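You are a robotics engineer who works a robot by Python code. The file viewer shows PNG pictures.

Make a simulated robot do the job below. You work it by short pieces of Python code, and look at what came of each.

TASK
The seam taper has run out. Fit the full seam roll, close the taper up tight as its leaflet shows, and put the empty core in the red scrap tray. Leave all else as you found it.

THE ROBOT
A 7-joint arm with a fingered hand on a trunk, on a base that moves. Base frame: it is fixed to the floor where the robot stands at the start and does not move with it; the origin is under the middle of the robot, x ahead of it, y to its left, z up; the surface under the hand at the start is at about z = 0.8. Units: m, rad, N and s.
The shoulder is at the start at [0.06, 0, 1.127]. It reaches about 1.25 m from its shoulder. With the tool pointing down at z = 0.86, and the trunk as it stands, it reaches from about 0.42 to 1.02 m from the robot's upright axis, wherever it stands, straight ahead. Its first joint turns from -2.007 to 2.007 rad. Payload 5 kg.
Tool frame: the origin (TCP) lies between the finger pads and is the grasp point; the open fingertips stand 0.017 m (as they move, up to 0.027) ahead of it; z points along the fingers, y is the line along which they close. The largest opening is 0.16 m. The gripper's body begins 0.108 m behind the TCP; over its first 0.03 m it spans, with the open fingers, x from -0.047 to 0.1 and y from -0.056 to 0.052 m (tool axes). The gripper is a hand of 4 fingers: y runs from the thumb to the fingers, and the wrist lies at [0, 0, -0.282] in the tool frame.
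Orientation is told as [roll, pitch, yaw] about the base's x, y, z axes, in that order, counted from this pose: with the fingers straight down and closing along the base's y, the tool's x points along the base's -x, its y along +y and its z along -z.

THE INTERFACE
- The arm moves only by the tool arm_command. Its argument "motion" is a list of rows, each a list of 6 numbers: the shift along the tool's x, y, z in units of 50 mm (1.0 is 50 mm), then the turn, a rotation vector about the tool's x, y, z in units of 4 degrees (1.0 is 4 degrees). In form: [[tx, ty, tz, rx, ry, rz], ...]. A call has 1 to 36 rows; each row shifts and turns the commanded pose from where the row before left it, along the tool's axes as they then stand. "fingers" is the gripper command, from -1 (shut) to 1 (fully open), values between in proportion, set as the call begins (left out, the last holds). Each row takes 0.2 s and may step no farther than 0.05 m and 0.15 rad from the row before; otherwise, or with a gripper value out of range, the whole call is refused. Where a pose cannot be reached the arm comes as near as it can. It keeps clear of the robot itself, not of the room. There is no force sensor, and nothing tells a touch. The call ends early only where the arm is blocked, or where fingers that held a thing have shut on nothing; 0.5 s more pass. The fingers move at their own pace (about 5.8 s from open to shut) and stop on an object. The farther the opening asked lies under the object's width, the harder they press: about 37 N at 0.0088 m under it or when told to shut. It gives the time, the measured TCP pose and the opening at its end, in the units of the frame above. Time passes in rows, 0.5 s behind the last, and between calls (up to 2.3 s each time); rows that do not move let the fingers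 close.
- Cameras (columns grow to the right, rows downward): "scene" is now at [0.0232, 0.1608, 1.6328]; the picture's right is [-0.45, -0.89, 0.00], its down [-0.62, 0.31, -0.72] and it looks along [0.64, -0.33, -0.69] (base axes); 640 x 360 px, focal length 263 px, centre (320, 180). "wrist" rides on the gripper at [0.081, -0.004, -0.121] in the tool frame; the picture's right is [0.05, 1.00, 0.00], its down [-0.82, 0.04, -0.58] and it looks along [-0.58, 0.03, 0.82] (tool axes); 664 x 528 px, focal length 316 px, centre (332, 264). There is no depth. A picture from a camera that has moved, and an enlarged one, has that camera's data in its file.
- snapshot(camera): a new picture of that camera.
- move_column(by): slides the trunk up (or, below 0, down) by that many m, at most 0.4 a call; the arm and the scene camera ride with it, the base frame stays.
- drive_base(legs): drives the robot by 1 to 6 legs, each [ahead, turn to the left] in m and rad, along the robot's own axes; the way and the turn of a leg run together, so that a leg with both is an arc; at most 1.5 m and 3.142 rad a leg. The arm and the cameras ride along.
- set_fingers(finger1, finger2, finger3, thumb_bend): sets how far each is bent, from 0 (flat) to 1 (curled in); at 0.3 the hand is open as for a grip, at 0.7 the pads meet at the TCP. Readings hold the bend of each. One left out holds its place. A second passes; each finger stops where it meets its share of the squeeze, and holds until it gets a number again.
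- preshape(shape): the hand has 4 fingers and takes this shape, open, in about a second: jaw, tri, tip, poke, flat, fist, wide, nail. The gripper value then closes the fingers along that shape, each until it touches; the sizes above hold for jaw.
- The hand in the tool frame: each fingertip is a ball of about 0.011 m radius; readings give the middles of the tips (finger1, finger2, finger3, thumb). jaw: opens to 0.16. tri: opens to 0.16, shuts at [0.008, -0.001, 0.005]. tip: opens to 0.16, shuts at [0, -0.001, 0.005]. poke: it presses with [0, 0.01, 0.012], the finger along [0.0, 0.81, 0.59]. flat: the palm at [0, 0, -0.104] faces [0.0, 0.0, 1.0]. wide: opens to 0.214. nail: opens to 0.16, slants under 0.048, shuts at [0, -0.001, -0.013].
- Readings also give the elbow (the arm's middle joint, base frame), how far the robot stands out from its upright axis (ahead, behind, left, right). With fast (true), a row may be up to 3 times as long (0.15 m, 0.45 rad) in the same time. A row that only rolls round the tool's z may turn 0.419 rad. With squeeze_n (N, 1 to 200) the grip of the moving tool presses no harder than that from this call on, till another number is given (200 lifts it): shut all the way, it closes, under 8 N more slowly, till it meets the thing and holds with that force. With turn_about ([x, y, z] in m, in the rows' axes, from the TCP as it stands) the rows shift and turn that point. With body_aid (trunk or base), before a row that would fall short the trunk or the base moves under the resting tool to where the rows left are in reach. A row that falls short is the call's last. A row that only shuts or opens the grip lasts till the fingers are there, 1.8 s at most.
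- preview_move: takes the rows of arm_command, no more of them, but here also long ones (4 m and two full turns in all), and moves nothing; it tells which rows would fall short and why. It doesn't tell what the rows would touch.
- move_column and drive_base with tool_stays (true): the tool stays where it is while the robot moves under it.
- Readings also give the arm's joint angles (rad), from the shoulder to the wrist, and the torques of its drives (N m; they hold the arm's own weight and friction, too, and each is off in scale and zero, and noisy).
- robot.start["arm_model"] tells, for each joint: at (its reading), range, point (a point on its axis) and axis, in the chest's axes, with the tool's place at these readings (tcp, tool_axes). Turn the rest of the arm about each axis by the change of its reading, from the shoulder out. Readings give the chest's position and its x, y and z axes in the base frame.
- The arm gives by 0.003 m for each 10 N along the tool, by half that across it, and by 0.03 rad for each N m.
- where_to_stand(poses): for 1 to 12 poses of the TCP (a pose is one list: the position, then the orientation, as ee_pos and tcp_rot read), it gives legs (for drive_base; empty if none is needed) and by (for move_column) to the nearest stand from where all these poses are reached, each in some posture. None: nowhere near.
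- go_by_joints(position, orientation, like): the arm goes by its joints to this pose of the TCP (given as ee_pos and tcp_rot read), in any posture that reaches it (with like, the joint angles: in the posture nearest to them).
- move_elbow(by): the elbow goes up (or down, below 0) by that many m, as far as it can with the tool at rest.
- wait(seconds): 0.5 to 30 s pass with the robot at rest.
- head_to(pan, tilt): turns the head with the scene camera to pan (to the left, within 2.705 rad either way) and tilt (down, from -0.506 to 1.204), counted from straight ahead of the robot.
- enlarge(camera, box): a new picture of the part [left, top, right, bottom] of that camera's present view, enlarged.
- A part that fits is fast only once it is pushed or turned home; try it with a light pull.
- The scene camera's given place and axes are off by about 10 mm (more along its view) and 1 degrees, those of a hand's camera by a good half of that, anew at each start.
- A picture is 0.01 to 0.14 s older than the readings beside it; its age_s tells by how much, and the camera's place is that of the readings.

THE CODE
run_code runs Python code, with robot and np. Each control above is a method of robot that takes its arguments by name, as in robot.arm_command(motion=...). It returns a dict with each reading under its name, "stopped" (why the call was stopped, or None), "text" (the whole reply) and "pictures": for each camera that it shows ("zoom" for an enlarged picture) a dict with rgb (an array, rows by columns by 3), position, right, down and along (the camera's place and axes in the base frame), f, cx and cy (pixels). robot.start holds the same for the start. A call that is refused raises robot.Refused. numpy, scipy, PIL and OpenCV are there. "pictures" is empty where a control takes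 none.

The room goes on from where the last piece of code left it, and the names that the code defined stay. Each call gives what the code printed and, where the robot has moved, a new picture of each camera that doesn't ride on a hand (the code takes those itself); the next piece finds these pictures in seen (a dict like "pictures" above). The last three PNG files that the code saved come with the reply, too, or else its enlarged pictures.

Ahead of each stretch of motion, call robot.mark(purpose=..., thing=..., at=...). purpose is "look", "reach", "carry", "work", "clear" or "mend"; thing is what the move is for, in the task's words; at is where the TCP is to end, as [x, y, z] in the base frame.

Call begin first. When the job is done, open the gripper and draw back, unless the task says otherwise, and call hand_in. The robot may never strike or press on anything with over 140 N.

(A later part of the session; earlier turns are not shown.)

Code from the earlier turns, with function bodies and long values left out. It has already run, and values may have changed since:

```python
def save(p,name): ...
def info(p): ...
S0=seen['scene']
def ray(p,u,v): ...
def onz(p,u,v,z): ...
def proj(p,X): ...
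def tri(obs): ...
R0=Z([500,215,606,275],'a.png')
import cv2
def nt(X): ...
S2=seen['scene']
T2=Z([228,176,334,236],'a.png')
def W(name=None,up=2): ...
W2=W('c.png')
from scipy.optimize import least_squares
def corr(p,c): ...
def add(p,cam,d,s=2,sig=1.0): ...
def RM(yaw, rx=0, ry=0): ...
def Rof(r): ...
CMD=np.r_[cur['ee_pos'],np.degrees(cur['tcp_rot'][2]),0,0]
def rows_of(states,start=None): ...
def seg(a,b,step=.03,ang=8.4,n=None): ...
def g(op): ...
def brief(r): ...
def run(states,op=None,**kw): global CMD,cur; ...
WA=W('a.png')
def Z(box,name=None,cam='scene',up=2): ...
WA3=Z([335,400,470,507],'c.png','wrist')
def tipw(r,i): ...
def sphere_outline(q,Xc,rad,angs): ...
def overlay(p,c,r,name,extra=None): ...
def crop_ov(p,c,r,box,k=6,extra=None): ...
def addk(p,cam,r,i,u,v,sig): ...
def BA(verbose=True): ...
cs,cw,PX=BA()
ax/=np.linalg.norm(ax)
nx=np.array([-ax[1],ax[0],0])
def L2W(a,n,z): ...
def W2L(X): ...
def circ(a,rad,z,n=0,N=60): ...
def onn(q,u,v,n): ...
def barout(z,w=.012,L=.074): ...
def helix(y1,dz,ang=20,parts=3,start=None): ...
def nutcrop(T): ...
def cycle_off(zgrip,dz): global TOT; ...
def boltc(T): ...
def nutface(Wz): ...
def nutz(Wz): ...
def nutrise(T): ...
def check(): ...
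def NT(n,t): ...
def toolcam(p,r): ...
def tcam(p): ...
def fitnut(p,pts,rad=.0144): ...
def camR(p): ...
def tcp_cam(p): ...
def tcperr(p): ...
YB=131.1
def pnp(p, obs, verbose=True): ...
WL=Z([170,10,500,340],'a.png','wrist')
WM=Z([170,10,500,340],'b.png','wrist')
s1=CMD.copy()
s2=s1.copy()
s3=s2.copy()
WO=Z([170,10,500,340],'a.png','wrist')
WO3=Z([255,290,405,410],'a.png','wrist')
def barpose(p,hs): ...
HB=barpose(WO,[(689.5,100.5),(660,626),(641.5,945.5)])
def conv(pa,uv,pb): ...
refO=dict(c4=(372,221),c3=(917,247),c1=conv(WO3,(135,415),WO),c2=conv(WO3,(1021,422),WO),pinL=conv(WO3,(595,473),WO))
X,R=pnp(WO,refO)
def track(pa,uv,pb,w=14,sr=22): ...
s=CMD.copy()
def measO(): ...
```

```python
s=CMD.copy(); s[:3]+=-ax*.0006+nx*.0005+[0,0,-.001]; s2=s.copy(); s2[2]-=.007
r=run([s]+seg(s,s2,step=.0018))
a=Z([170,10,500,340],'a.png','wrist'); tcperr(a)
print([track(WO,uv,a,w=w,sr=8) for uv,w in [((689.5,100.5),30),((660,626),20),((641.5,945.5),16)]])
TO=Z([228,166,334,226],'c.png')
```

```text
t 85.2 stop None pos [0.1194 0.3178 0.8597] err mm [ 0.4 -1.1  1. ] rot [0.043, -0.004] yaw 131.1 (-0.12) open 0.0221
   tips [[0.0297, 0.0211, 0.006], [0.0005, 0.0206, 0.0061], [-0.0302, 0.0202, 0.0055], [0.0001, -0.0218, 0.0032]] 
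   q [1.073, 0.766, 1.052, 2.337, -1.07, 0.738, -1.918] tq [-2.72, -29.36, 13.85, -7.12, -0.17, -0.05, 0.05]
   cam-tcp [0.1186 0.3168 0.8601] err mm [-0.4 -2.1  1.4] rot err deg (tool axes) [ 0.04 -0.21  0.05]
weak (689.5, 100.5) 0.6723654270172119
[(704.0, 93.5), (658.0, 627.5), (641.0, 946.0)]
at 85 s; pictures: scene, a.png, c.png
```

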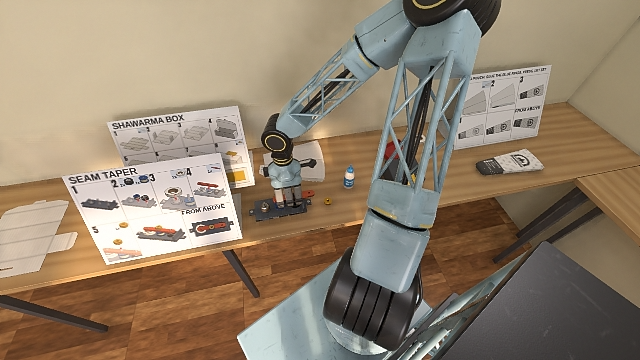

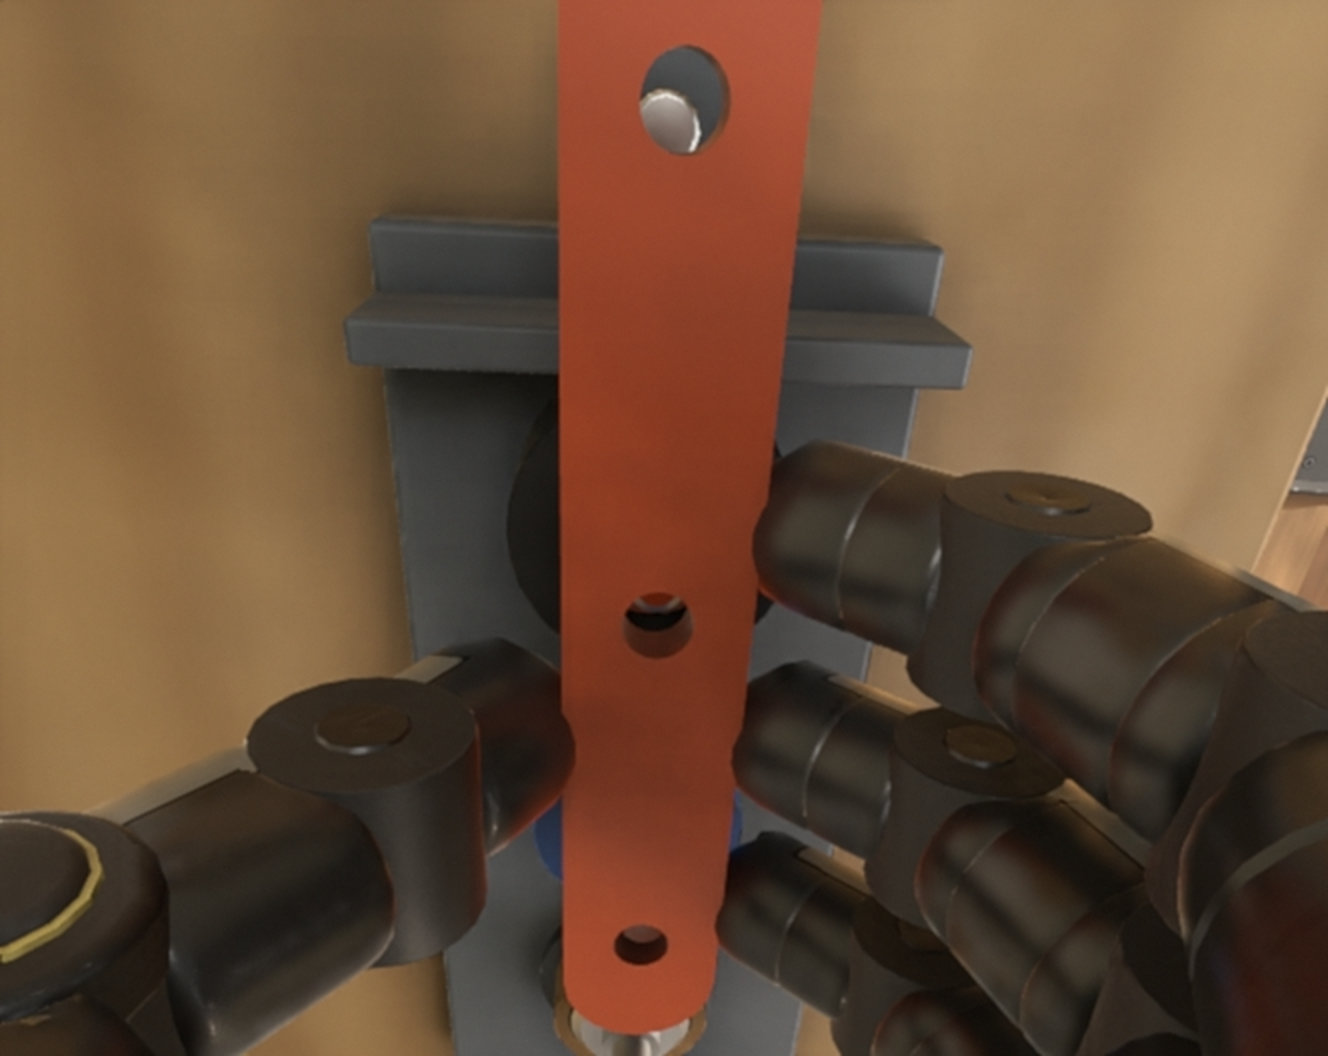

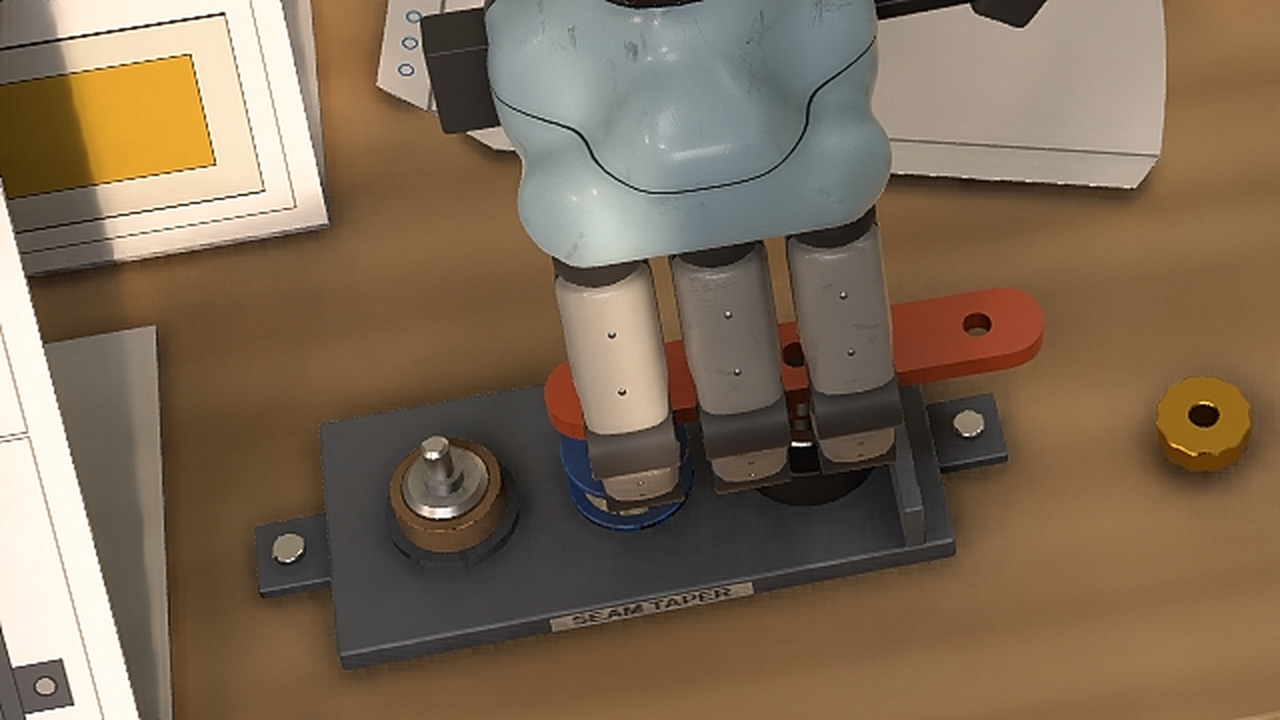

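```python
b=Z([255,290,405,410],'b.png','wrist')
ob=dict(c4=(371,221),c3=(942,249))
for k,uv in dict(c1=(135,415),c2=(1021,422),pinL=(595,473)).items(): ob[k]=conv(b,track(WO3,uv,b,w=20,sr=40),a); print(k,track(WO3,uv,b,w=20,sr=40))
X,R=pnp(a,ob); HB=barpose(a,[(685,100),(658,625.5),(641,945)]); print([W2L(X+R@h) for h in HB]); print(W2L(CMD[:3]))
```

```text
c1 (141.0, 483.0)
c2 (1053.5, 490.0)
weak (595, 473) 0.7655224204063416
weak (595, 473) 0.7655224204063416
pinL (622.0, 553.0)
   pnp tcp [0.119  0.3173 0.8589] local [ 0.0348 -0.0001  0.8589] err mm [-0.  -1.6  0.2] rot [ 0.04 -0.17  0.12] res [-0.   0.2  0.7  0.2 -0.  -0.1 -0.8 -0.7 -0.5 -0.2]
holes in tool mm [[73.61, -0.73, -0.59], [19.61, -0.57, -1.21], [-34.39, -0.42, -1.83]] [ 0.   0.  -0.1 -0.   0.1  0. ]
[array([0.1084, 0.0005, 0.8593]), array([0.0544, 0.0005, 0.8601]), array([0.0004, 0.0005, 0.8609])]
[0.0336 0.001  0.8587]
at 85 s; pictures: b.png
```

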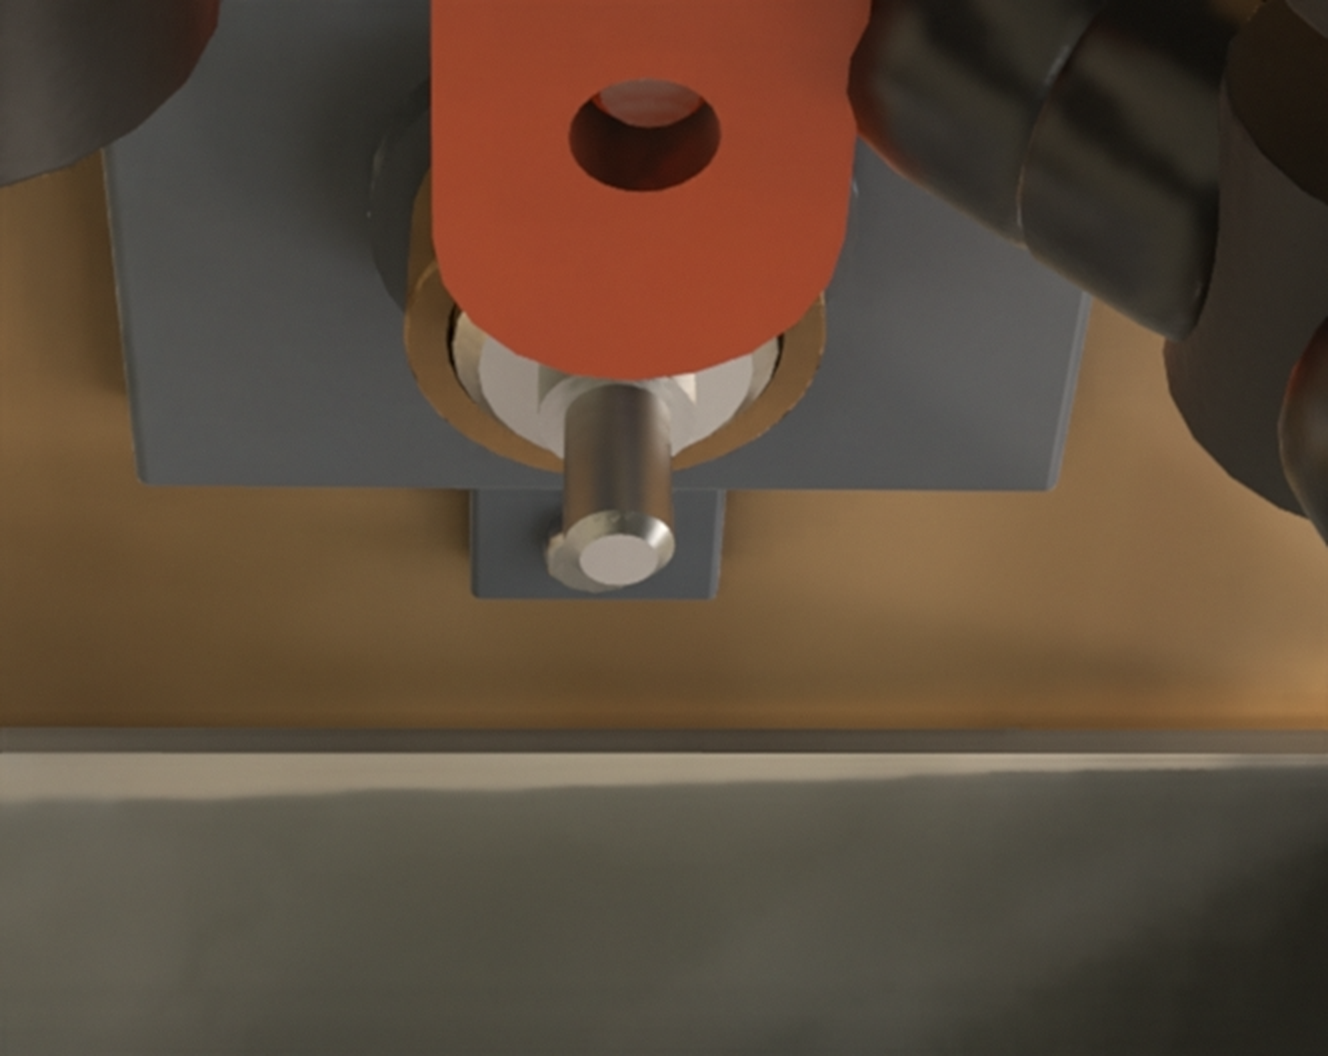

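```python
s=CMD.copy(); s[:3]+=ax*.0003-nx*.0006+[0,0,-.002]; s2=s.copy(); s2[2]=.849
r=run([s]+seg(s,s2,step=.002))
a=Z([170,10,500,340],'a.png','wrist'); X=tcperr(a)
e=track(WO,(641,1020),a,w=12,sr=8); print(e)
if abs(X[2]-CMD[2])<.002 and abs(e[1]-1020)<5:
    s=CMD.copy(); s[2]=.8425
    r=run(seg(CMD,s,step=.0025))
    a=Z([170,10,500,340],'b.png','wrist'); X=tcperr(a)
TO=Z([228,166,334,226],'c.png')
```

```text
t 86.5 stop None pos [0.1184 0.3178 0.8499] err mm [-0.4 -0.5  0.9] rot [0.043, -0.004] yaw 131.1 (-0.12) open 0.0221
   tips [[0.0297, 0.0211, 0.006], [0.0005, 0.0206, 0.0061], [-0.0302, 0.0202, 0.0055], [0.0001, -0.0218, 0.0032]] 
   q [1.052, 0.778, 1.026, 2.337, -1.096, 0.723, -1.899] tq [-2.58, -31.38, 15.59, -6.95, -0.05, -0.11, 0.02]
   cam-tcp [0.1198 0.3181 0.8484] err mm [ 1.  -0.2 -0.6] rot err deg (tool axes) [ 0.02 -0.21  0.06]
(634.0, 1019.5)
t 87.4 stop None pos [0.1192 0.3176 0.8452] err mm [ 0.4 -0.7  2.7] rot [0.046, 0.001] yaw 131.1 (-0.29) open 0.0226
   tips [[0.0303, 0.0192, 0.005], [0.0005, 0.0206, 0.0061], [-0.0302, 0.0202, 0.0055], [0.0001, -0.0218, 0.0032]] 
   q [1.042, 0.784, 1.012, 2.337, -1.107, 0.721, -1.888] tq [-2.99, -27.92, 12.42, -6.45, -0.46, -0.32, -0.01]
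   cam-tcp [0.1192 0.317  0.8447] err mm [ 0.5 -1.3  2.2] rot err deg (tool axes) [-0.16 -0.05  0.28]
at 87 s; pictures: scene, a.png, b.png, c.png
```

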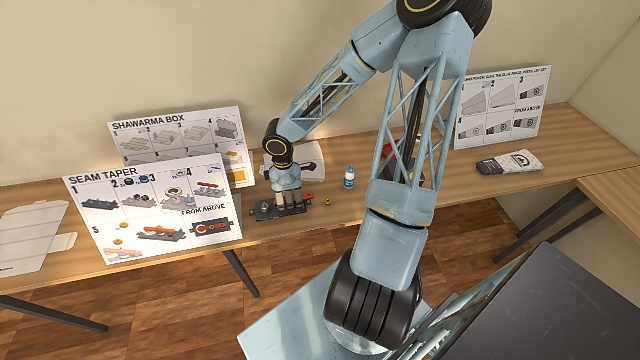

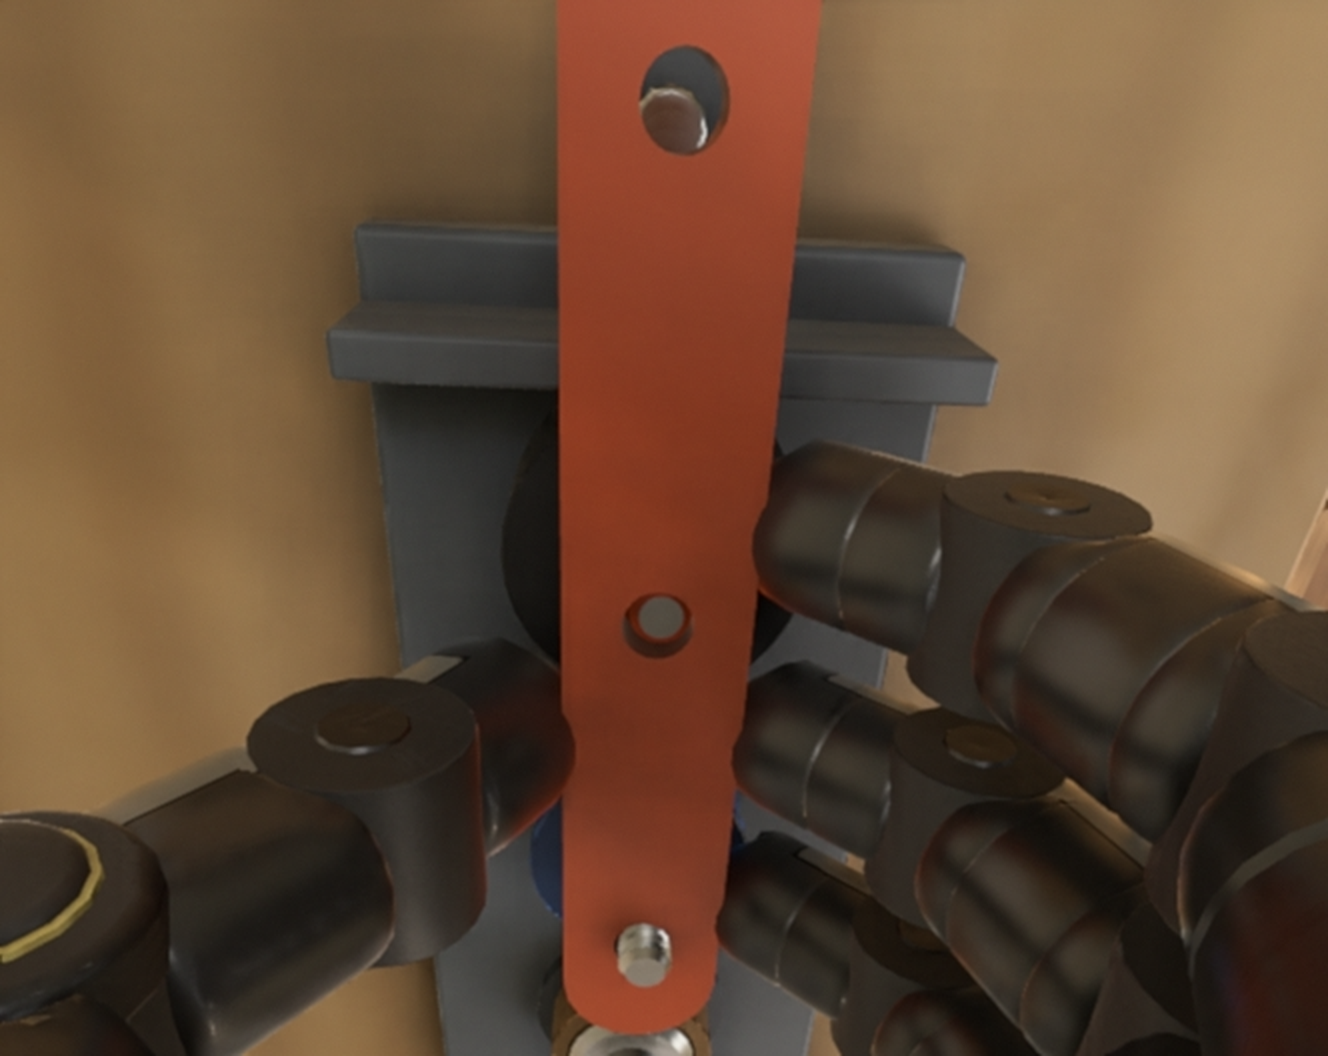

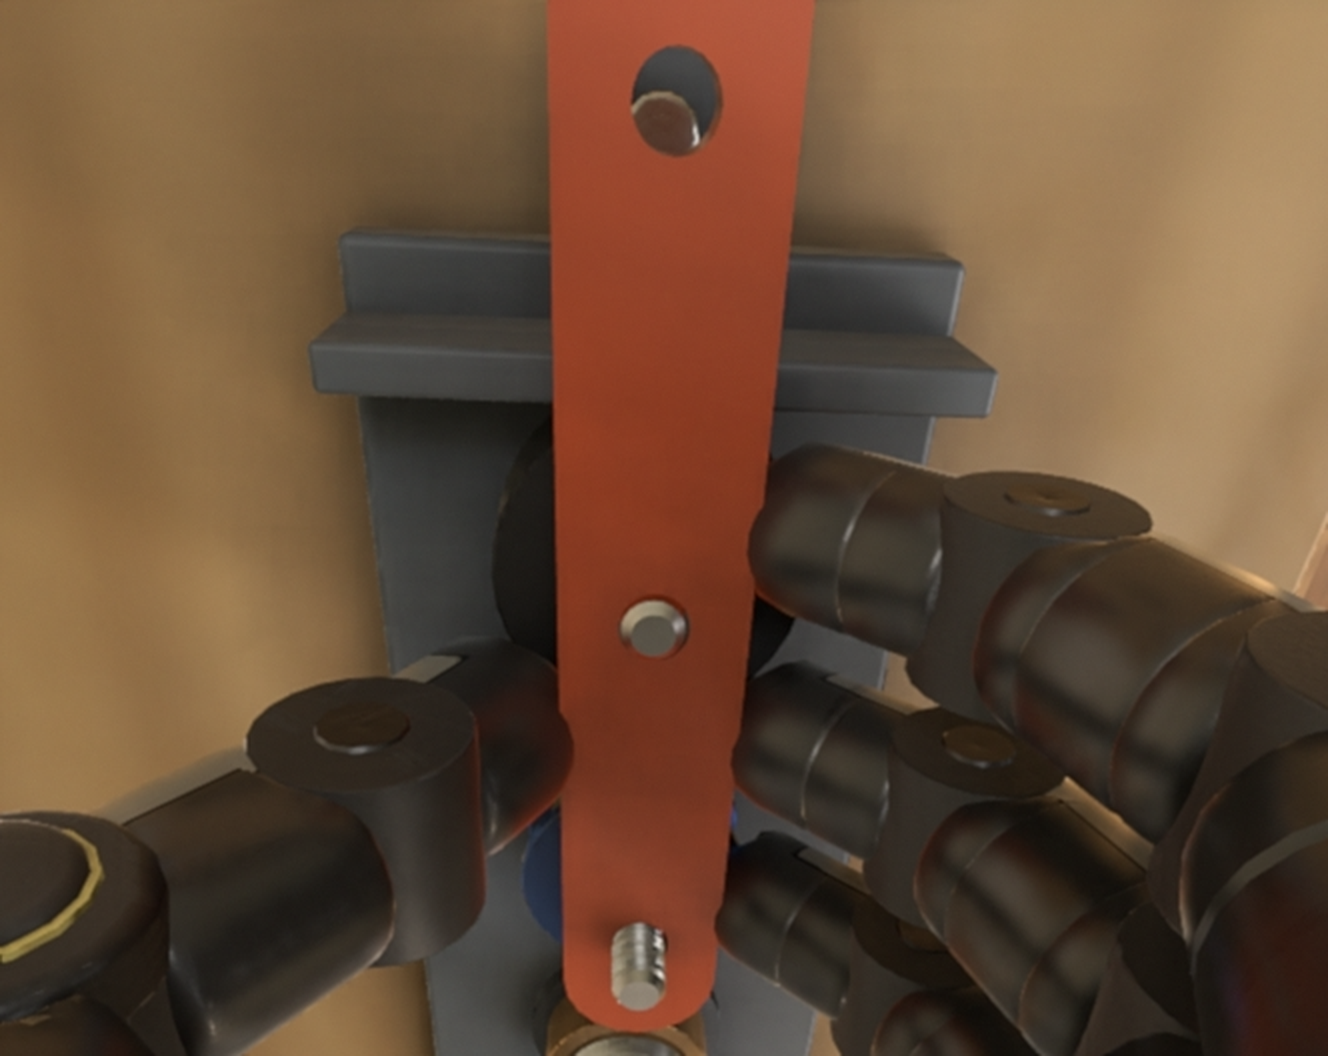

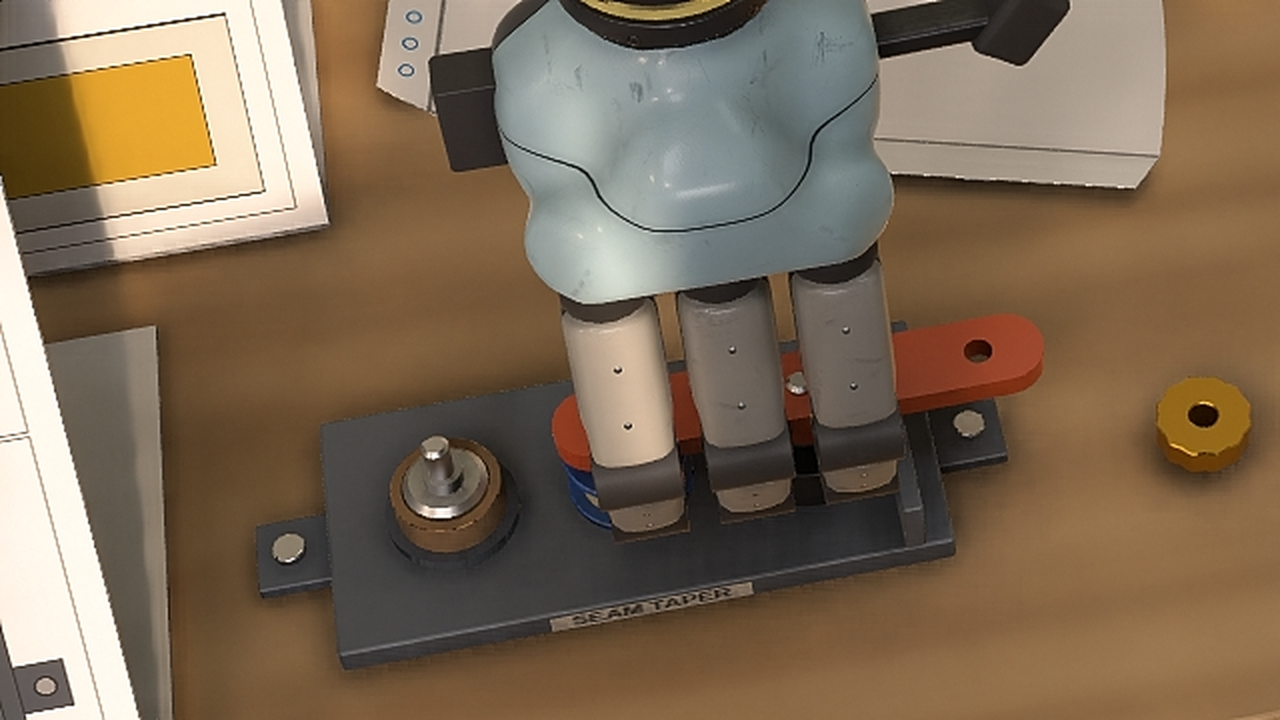

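```python
BARPARK=CMD.copy()
print('leaflet foot',W2L(onz(corr(WO3,cw),300,330,.8012)))
HUB=L2W(-.054,0,0)[:2]
robot.mark(purpose='clear',thing='orange bar of the seam taper',at=[*CMD[:2],0.856])
s=CMD.copy(); s[2]=.8455
r=run([s,s,s],op=0.047)
robot.mark(purpose='reach',thing='empty core',at=[*HUB,0.829])
s1=np.r_[L2W(.03,0,.857),YB,-2,0]; s2=np.r_[L2W(-.045,0,.857),123,-1.5,0]; s3=np.r_[HUB,.848,118,-1.5,0]; s4=np.r_[HUB,.8288,118,-1.5,0]
r=run([s1]+seg(s1,s2,step=.026)+[s3]+seg(s3,s4,step=.007))
WP=Z([170,10,500,340],'a.png','wrist'); tcperr(WP)
TP=Z([218,156,324,216],'b.png')
```

```text
leaflet foot [-0.1388 -0.0029  0.8012]
t 88.4 stop None pos [0.1186 0.3173 0.8451] err mm [-0.2 -1.  -0.4] rot [0.043, -0.004] yaw 131.1 (-0.06) open 0.0328
   tips [[0.0293, 0.0261, 0.0057], [-0.0003, 0.0266, 0.0062], [-0.0293, 0.0258, 0.0062], [0.0008, -0.0293, 0.0038]] 
   q [1.044, 0.782, 1.014, 2.337, -1.107, 0.717, -1.888] tq [-1.83, -30.77, 15.01, -4.72, -0.16, -0.25, 0.12]
t 90.5 stop None pos [0.0615 0.3852 0.8307] err mm [0.9 1.  1.9] rot [0.026, 0.0] yaw 118.0 (-0.09) open 0.0474
   tips [[0.0302, 0.0347, 0.0068], [0.0004, 0.0336, 0.0066], [-0.0299, 0.0339, 0.0055], [0.0005, -0.0363, 0.0044]] 
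   q [0.794, 0.798, 0.935, 2.279, -1.112, 0.679, -1.501] tq [-2.37, -31.06, 14.53, -5.97, -0.26, -0.08, 0.1]
   cam-tcp [0.0629 0.3845 0.8296] err mm [2.2 0.3 0.8] rot err deg (tool axes) [-0.11 -0.04 -0.01]
at 90 s; pictures: scene, a.png, b.png
```

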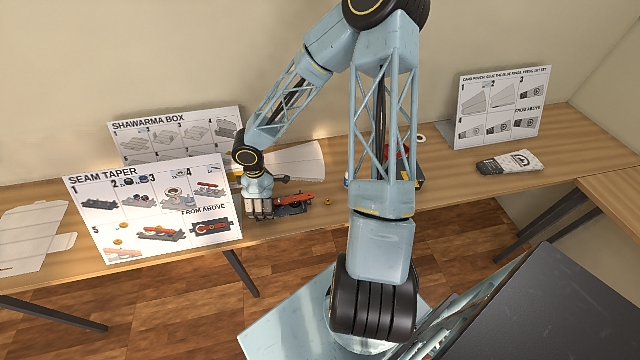

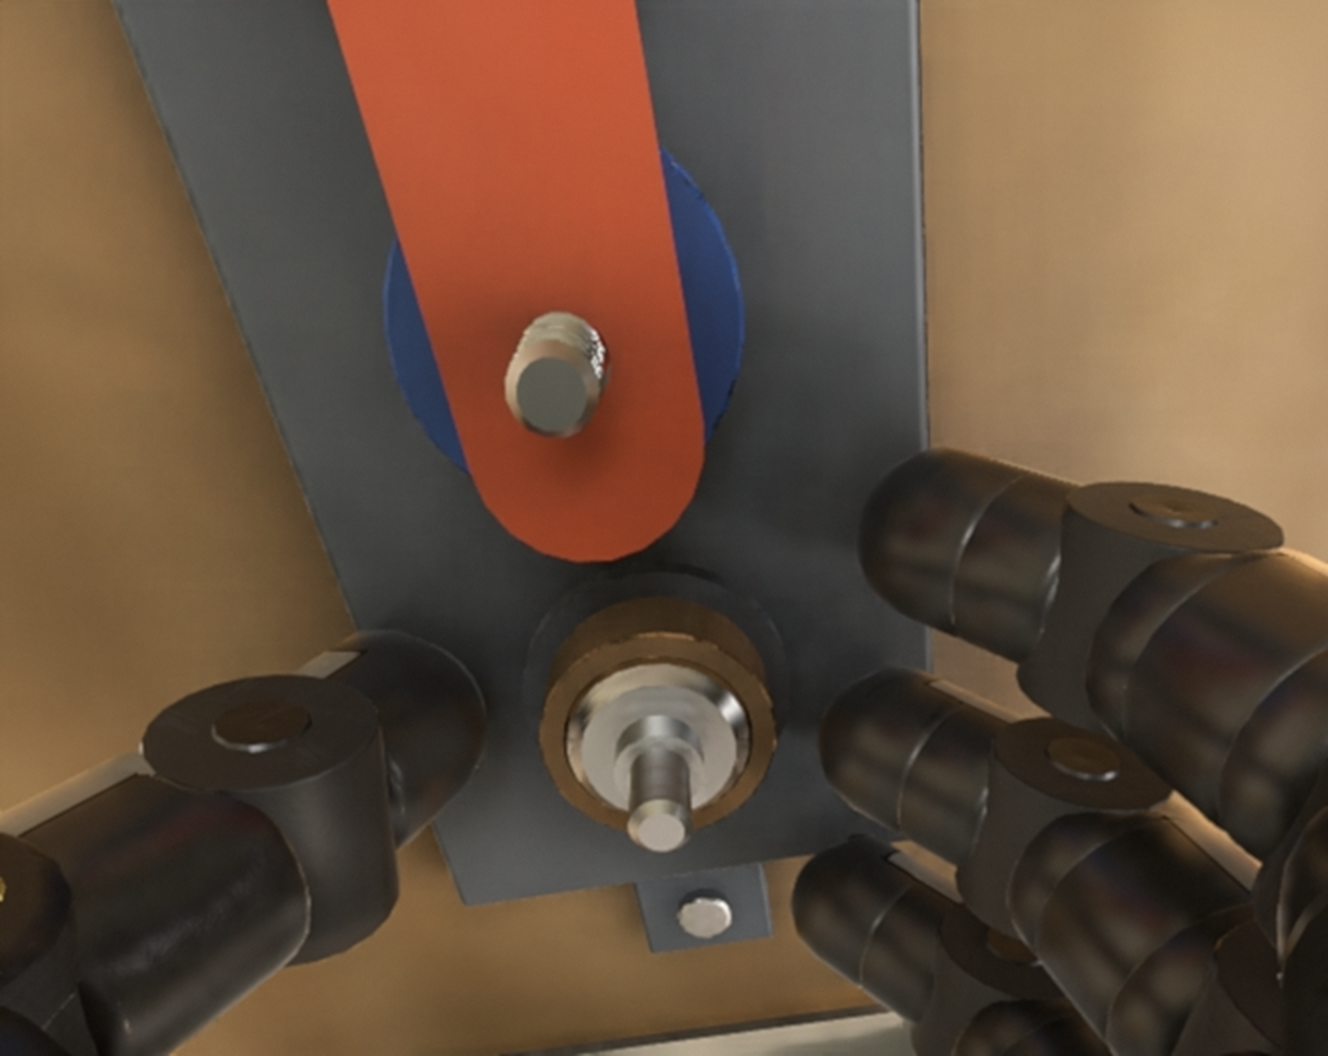

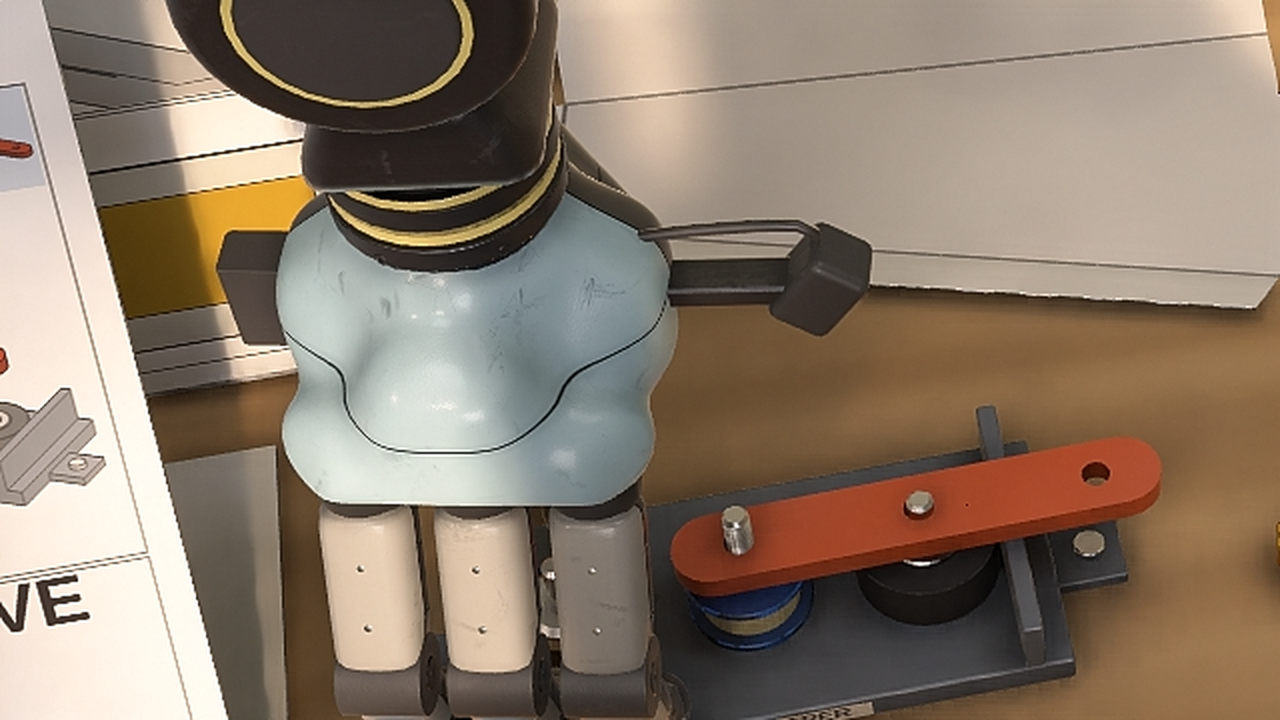

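```python
refP=dict(pinM=(551,396),pinL=(660,831),boltL=(705,917),c1=(466,905))
X,R=pnp(WP,refP)
robot.mark(purpose='carry',thing='empty core',at=[*HUB,0.875])
s=CMD.copy(); s[:3]-=0.6*(X-CMD[:3])
r=run([s,s,s,s],op=0.026,squeeze_n=10)
a=Z([230,160,430,320],'a.png','wrist'); tcperr(a)
s=CMD.copy(); s[2]+=.009
r=run(seg(CMD,s,step=.003))
a=Z([230,160,430,320],'b.png','wrist'); tcperr(a)
```

```text
pnp tcp [0.0609 0.3848 0.8287] local [-0.0543  0.0006  0.8287] err mm [ 0.2  0.6 -0.1] rot [-0.08 -0.04  0.01] res [ 0.1  0.6  1.  -1.3 -0.7  0.5 -0.6  0.3]
t 92.5 stop None pos [0.0616 0.3851 0.8306] err mm [1.1 1.2 1.8] rot [0.028, 0.001] yaw 118.0 (-0.03) open 0.0261
   tips [[0.0296, 0.0203, 0.005], [0.0003, 0.0268, 0.0075], [-0.0295, 0.0189, 0.0048], [0.0001, -0.027, 0.004]] 
   q [0.794, 0.798, 0.935, 2.279, -1.112, 0.677, -1.501] tq [-4.07, -30.86, 14.9, -2.61, 0.09, -0.08, 0.22]
   cam-tcp [0.0629 0.3845 0.8295] err mm [2.4 0.6 0.7] rot err deg (tool axes) [-0.09 -0.07 -0.07]
t 93.7 stop None pos [0.0602 0.3826 0.8372] err mm [-0.3 -1.3 -0.6] rot [0.028, 0.001] yaw 118.0 (-0.03) open 0.027
   tips [[0.0298, 0.023, 0.0049], [-0.0001, 0.0248, 0.0066], [-0.0292, 0.0207, 0.0065], [0.0, -0.0271, 0.0044]] 
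   q [0.806, 0.784, 0.951, 2.285, -1.093, 0.684, -1.515] tq [-2.42, -30.34, 13.84, -4.89, 0.11, 0.02, -0.13]
   cam-tcp [0.0612 0.3828 0.8385] err mm [ 0.7 -1.1  0.7] rot err deg (tool axes) [ 0.04  0.07 -0.07]
at 94 s; pictures: scene, a.png, b.png
```

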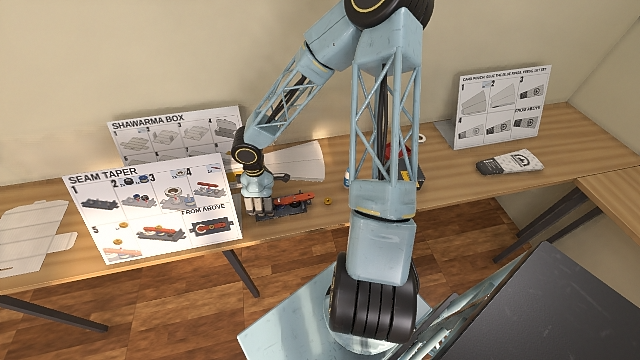

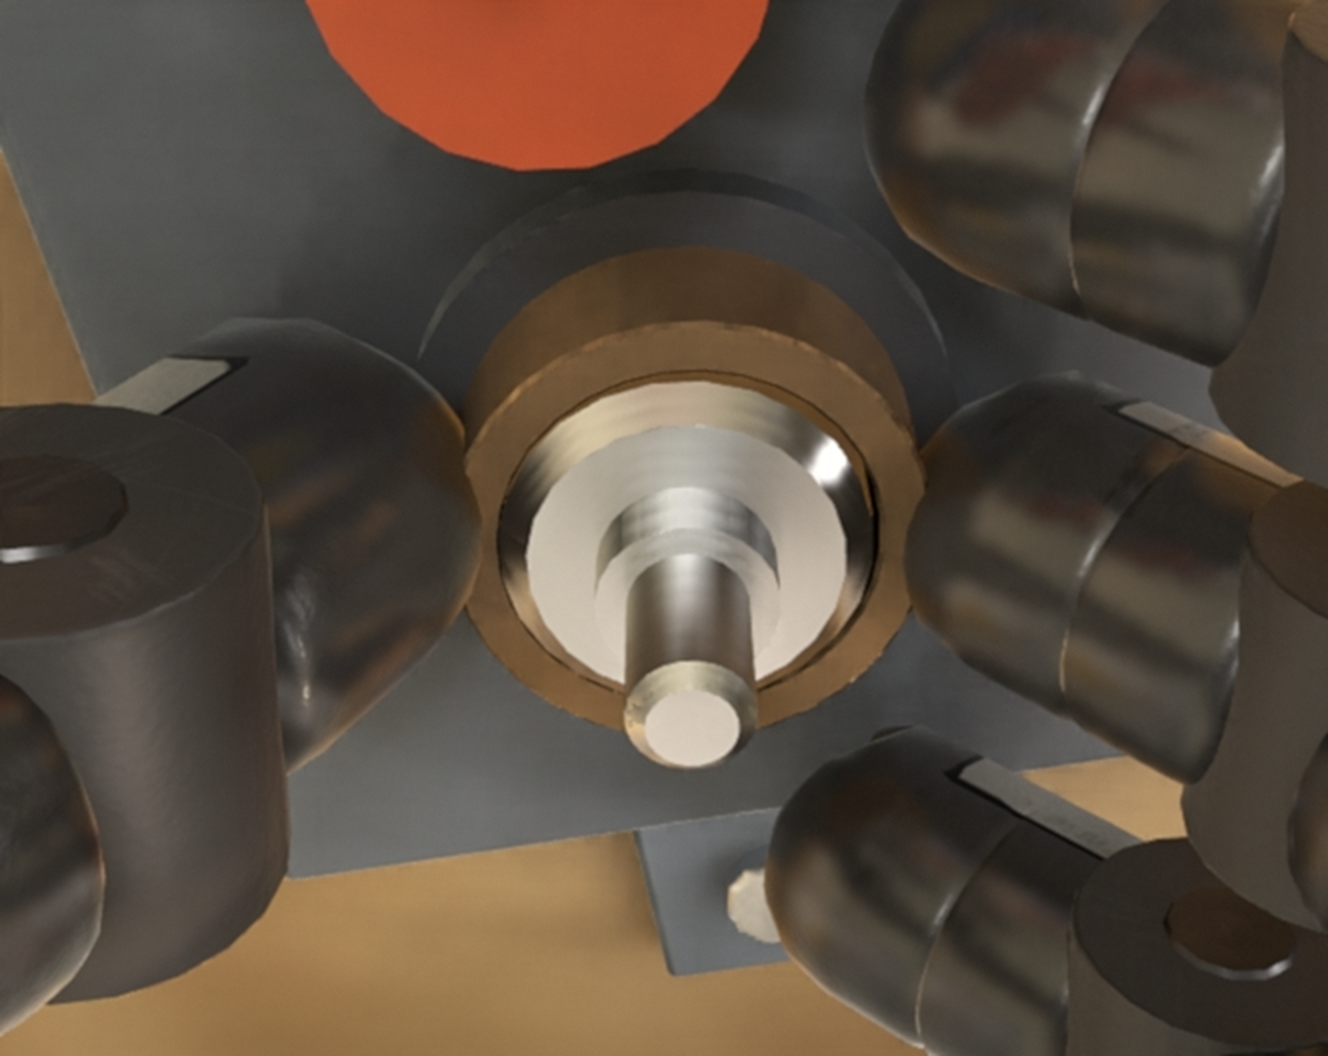

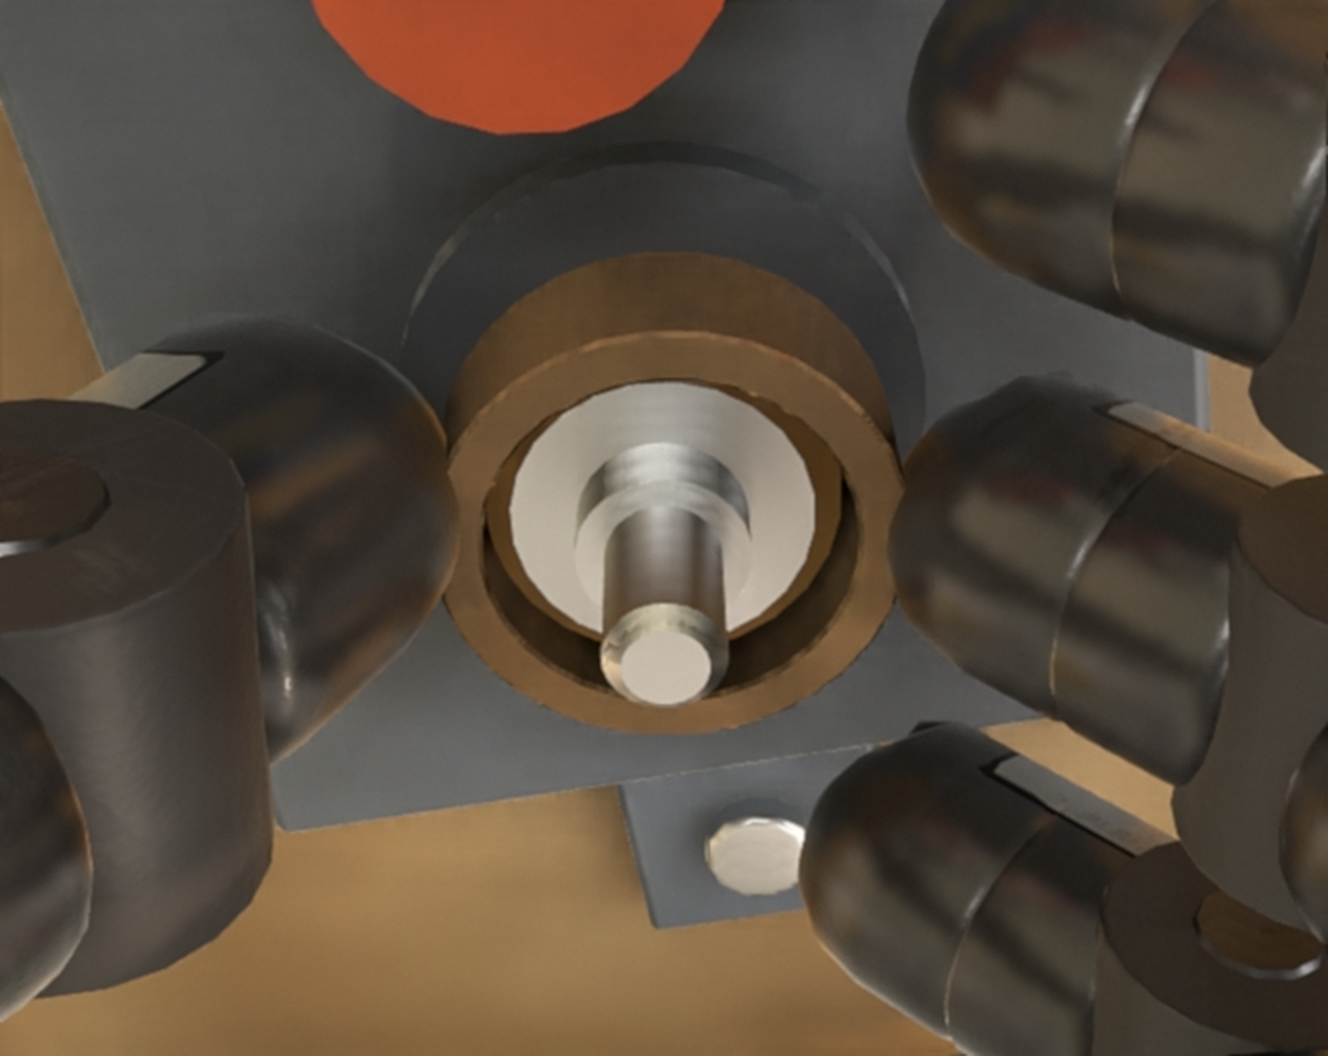

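```python
qa3=corr(WA3,cw); qr=corr(R0,cs)
TR=[]
for n,a_,b_ in [('tray ll',(515,400),(222,562)),('tray lh',(1040,335),(168,182)),('tray hh',(1070,605),(612,215)),('tray hl',(597,652),(700,600)),('printer',(393,525),(125,592)),('roll',(932,738),(1008,387))]:
    X,e=tri([(qa3,a_[0]/2,a_[1]/2),(qr,b_[0]/2,b_[1]/2)]); print(n,X,nt(X),e); TR.append(X)
zp=TR[4][2]
print('printer',[nt(onz(corr(S0,cs),u,v,zp)) for u,v in [(510,264),(556,284),(551,328),(497,305)]])
print('pouch leaflet foot',nt(onz(qa3,409/2,884/2,.8012)))
zr=0.8142
print('roll',[nt(onz(qr,u/2,v/2,zr)) for u,v in [(1008,387),(884,345),(1131,430),(965,270),(1050,506)]])
print('fan',[nt(onz(corr(W2,cw),u/2,v/2,.803)) for u,v in [(553,545),(630,380),(784,187),(829,166)]])
print('shawarma leaflet corner',nt(onz(corr(T2,cs),329/2,103/2,.8012)))
```

```text
tray ll [0.4863 0.0602 0.8347] [0.406 0.275 0.835] [array([-5.6, -1.6]), array([ 1., -4.])]
tray lh [0.5371 0.1328 0.8321] [0.492 0.253 0.832] [array([-3.4, -0.7]), array([ 0.2, -2.2])]
tray hh [0.6269 0.0776 0.8317] [0.523 0.354 0.832] [array([-0.2, -0. ]), array([ 0. , -0.1])]
tray hl [0.5804 0.0023 0.8312] [0.439 0.38  0.831] [array([-1.4, -0.4]), array([ 0.2, -1.1])]
printer [0.435  0.0746 0.8747] [0.377 0.23  0.875] [array([-2.9, -0.9]), array([ 0.6, -1.9])]
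roll [ 0.697  -0.0004  0.8143] [0.525 0.459 0.814] [array([-0.8, -0.2]), array([ 0.1, -0.7])]
printer [array([0.377, 0.23 , 0.875]), array([0.371, 0.345, 0.875]), array([0.262, 0.341, 0.875]), array([0.264, 0.212, 0.875])]
pouch leaflet foot [0.431 0.582 0.801]
roll [array([0.524, 0.459, 0.814]), array([0.524, 0.431, 0.814]), array([0.525, 0.487, 0.814]), array([0.55 , 0.448, 0.814]), array([0.498, 0.469, 0.814])]
fan [array([0.617, 0.009, 0.803]), array([0.502, 0.013, 0.803]), array([ 0.395, -0.008,  0.803]), array([ 0.38 , -0.02 ,  0.803])]
shawarma leaflet corner [ 0.426 -0.281  0.801]
at 94 s; pictures: none, as the robot has not moved
```

```python
print('wall',[nt(onz(corr(W2,cw),u/2,v/2,.8012)) for u,v in [(0,345),(400,497),(930,705)]],[nt(onz(qr,u/2,v/2,.8012)) for u,v in [(960,3),(1270,112)]])
def onx(q,u,v,x):
    o,d=ray(q,u,v); return o+d*(x-o[0])/d[0]
print('thumb knuckle',onx(tcam(WA),170/2,595/2,.017),onx(tcam(W2),135/2,603/2,.017),'distal',onx(tcam(WA),420/2,475/2,.015),onx(tcam(W2),187/2,462/2,.015))
print('finger knuckle',onx(tcam(WA),1220/2,455/2,.043),'distal',onx(tcam(WA),980/2,338/2,.043),onx(tcam(W2),1212/2,362/2,.043))
CP=NT(0.49,0.14)
robot.mark(purpose='carry',thing='empty core',at=[*CP,0.8185])
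s1=np.r_[HUB,.872,118,-1.5,0]; s2=np.r_[NT(.32,-.215),.9,118,-1,0]; s3=np.r_[NT(.465,-.05),.9,110,0,0]; s4=np.r_[NT(.488,.11),.875,100,0,0]; s5=np.r_[CP,.835,98,0,0]; s6=np.r_[CP,.8215,98,0,0]
st=seg(CMD,s1,step=.009)+seg(s1,s2,step=.03)+seg(s2,s3,step=.045)+seg(s3,s4,step=.045)+seg(s4,s5,step=.025)+seg(s5,s6,step=.007)
print(len(st),robot.preview_move(motion=rows_of(st))['text'])
r=run(st)
a=Z([230,160,430,320],'a.png','wrist'); tcperr(a)
u=proj(corr(S2,cs),np.r_[CP,.81]); print(u)
TQ=Z([u[0]-53,u[1]-35,u[0]+53,u[1]+25],'b.png')
```

```text
wall [array([0.629, 0.295, 0.801]), array([0.627, 0.099, 0.801]), array([ 0.628, -0.29 ,  0.801])] [array([0.629, 0.455, 0.801]), array([0.628, 0.529, 0.801])]
thumb knuckle [ 0.017  -0.064  -0.0577] [ 0.017  -0.0672 -0.0594] distal [ 0.015  -0.0437 -0.0225] [ 0.015  -0.0846 -0.0218]
finger knuckle [ 0.043   0.0606 -0.0553] distal [ 0.043   0.0482 -0.0186] [ 0.043   0.0817 -0.0243]
20 every row is in reach
fingertips at the last pose, as now bent (base frame): [[0.442, 0.184, 0.817], [0.436, 0.213, 0.816], [0.436, 0.244, 0.816], [0.488, 0.221, 0.818]]
t 98.2 stop None pos [0.4605 0.2167 0.8225] err mm [-0.6 -0.3  1. ] rot [0.005, 0.0] yaw 98.0 (-0.02) open 0.0256
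   tips [[0.0297, 0.024, 0.0057], [-0.0004, 0.0264, 0.0068], [-0.0305, 0.0223, 0.0059], [-0.0005, -0.0262, 0.0049]] 
   q [1.356, 0.965, 0.876, 1.834, -0.99, 0.857, -2.105] tq [-1.67, -39.98, 17.54, -10.07, -0.14, -0.13, 0.03]
   cam-tcp [0.4602 0.2164 0.822 ] err mm [-0.9 -0.6  0.5] rot err deg (tool axes) [-0.11 -0.03  0.13]
[353.3175 155.0095]
at 98 s; pictures: scene, a.png, b.png
```

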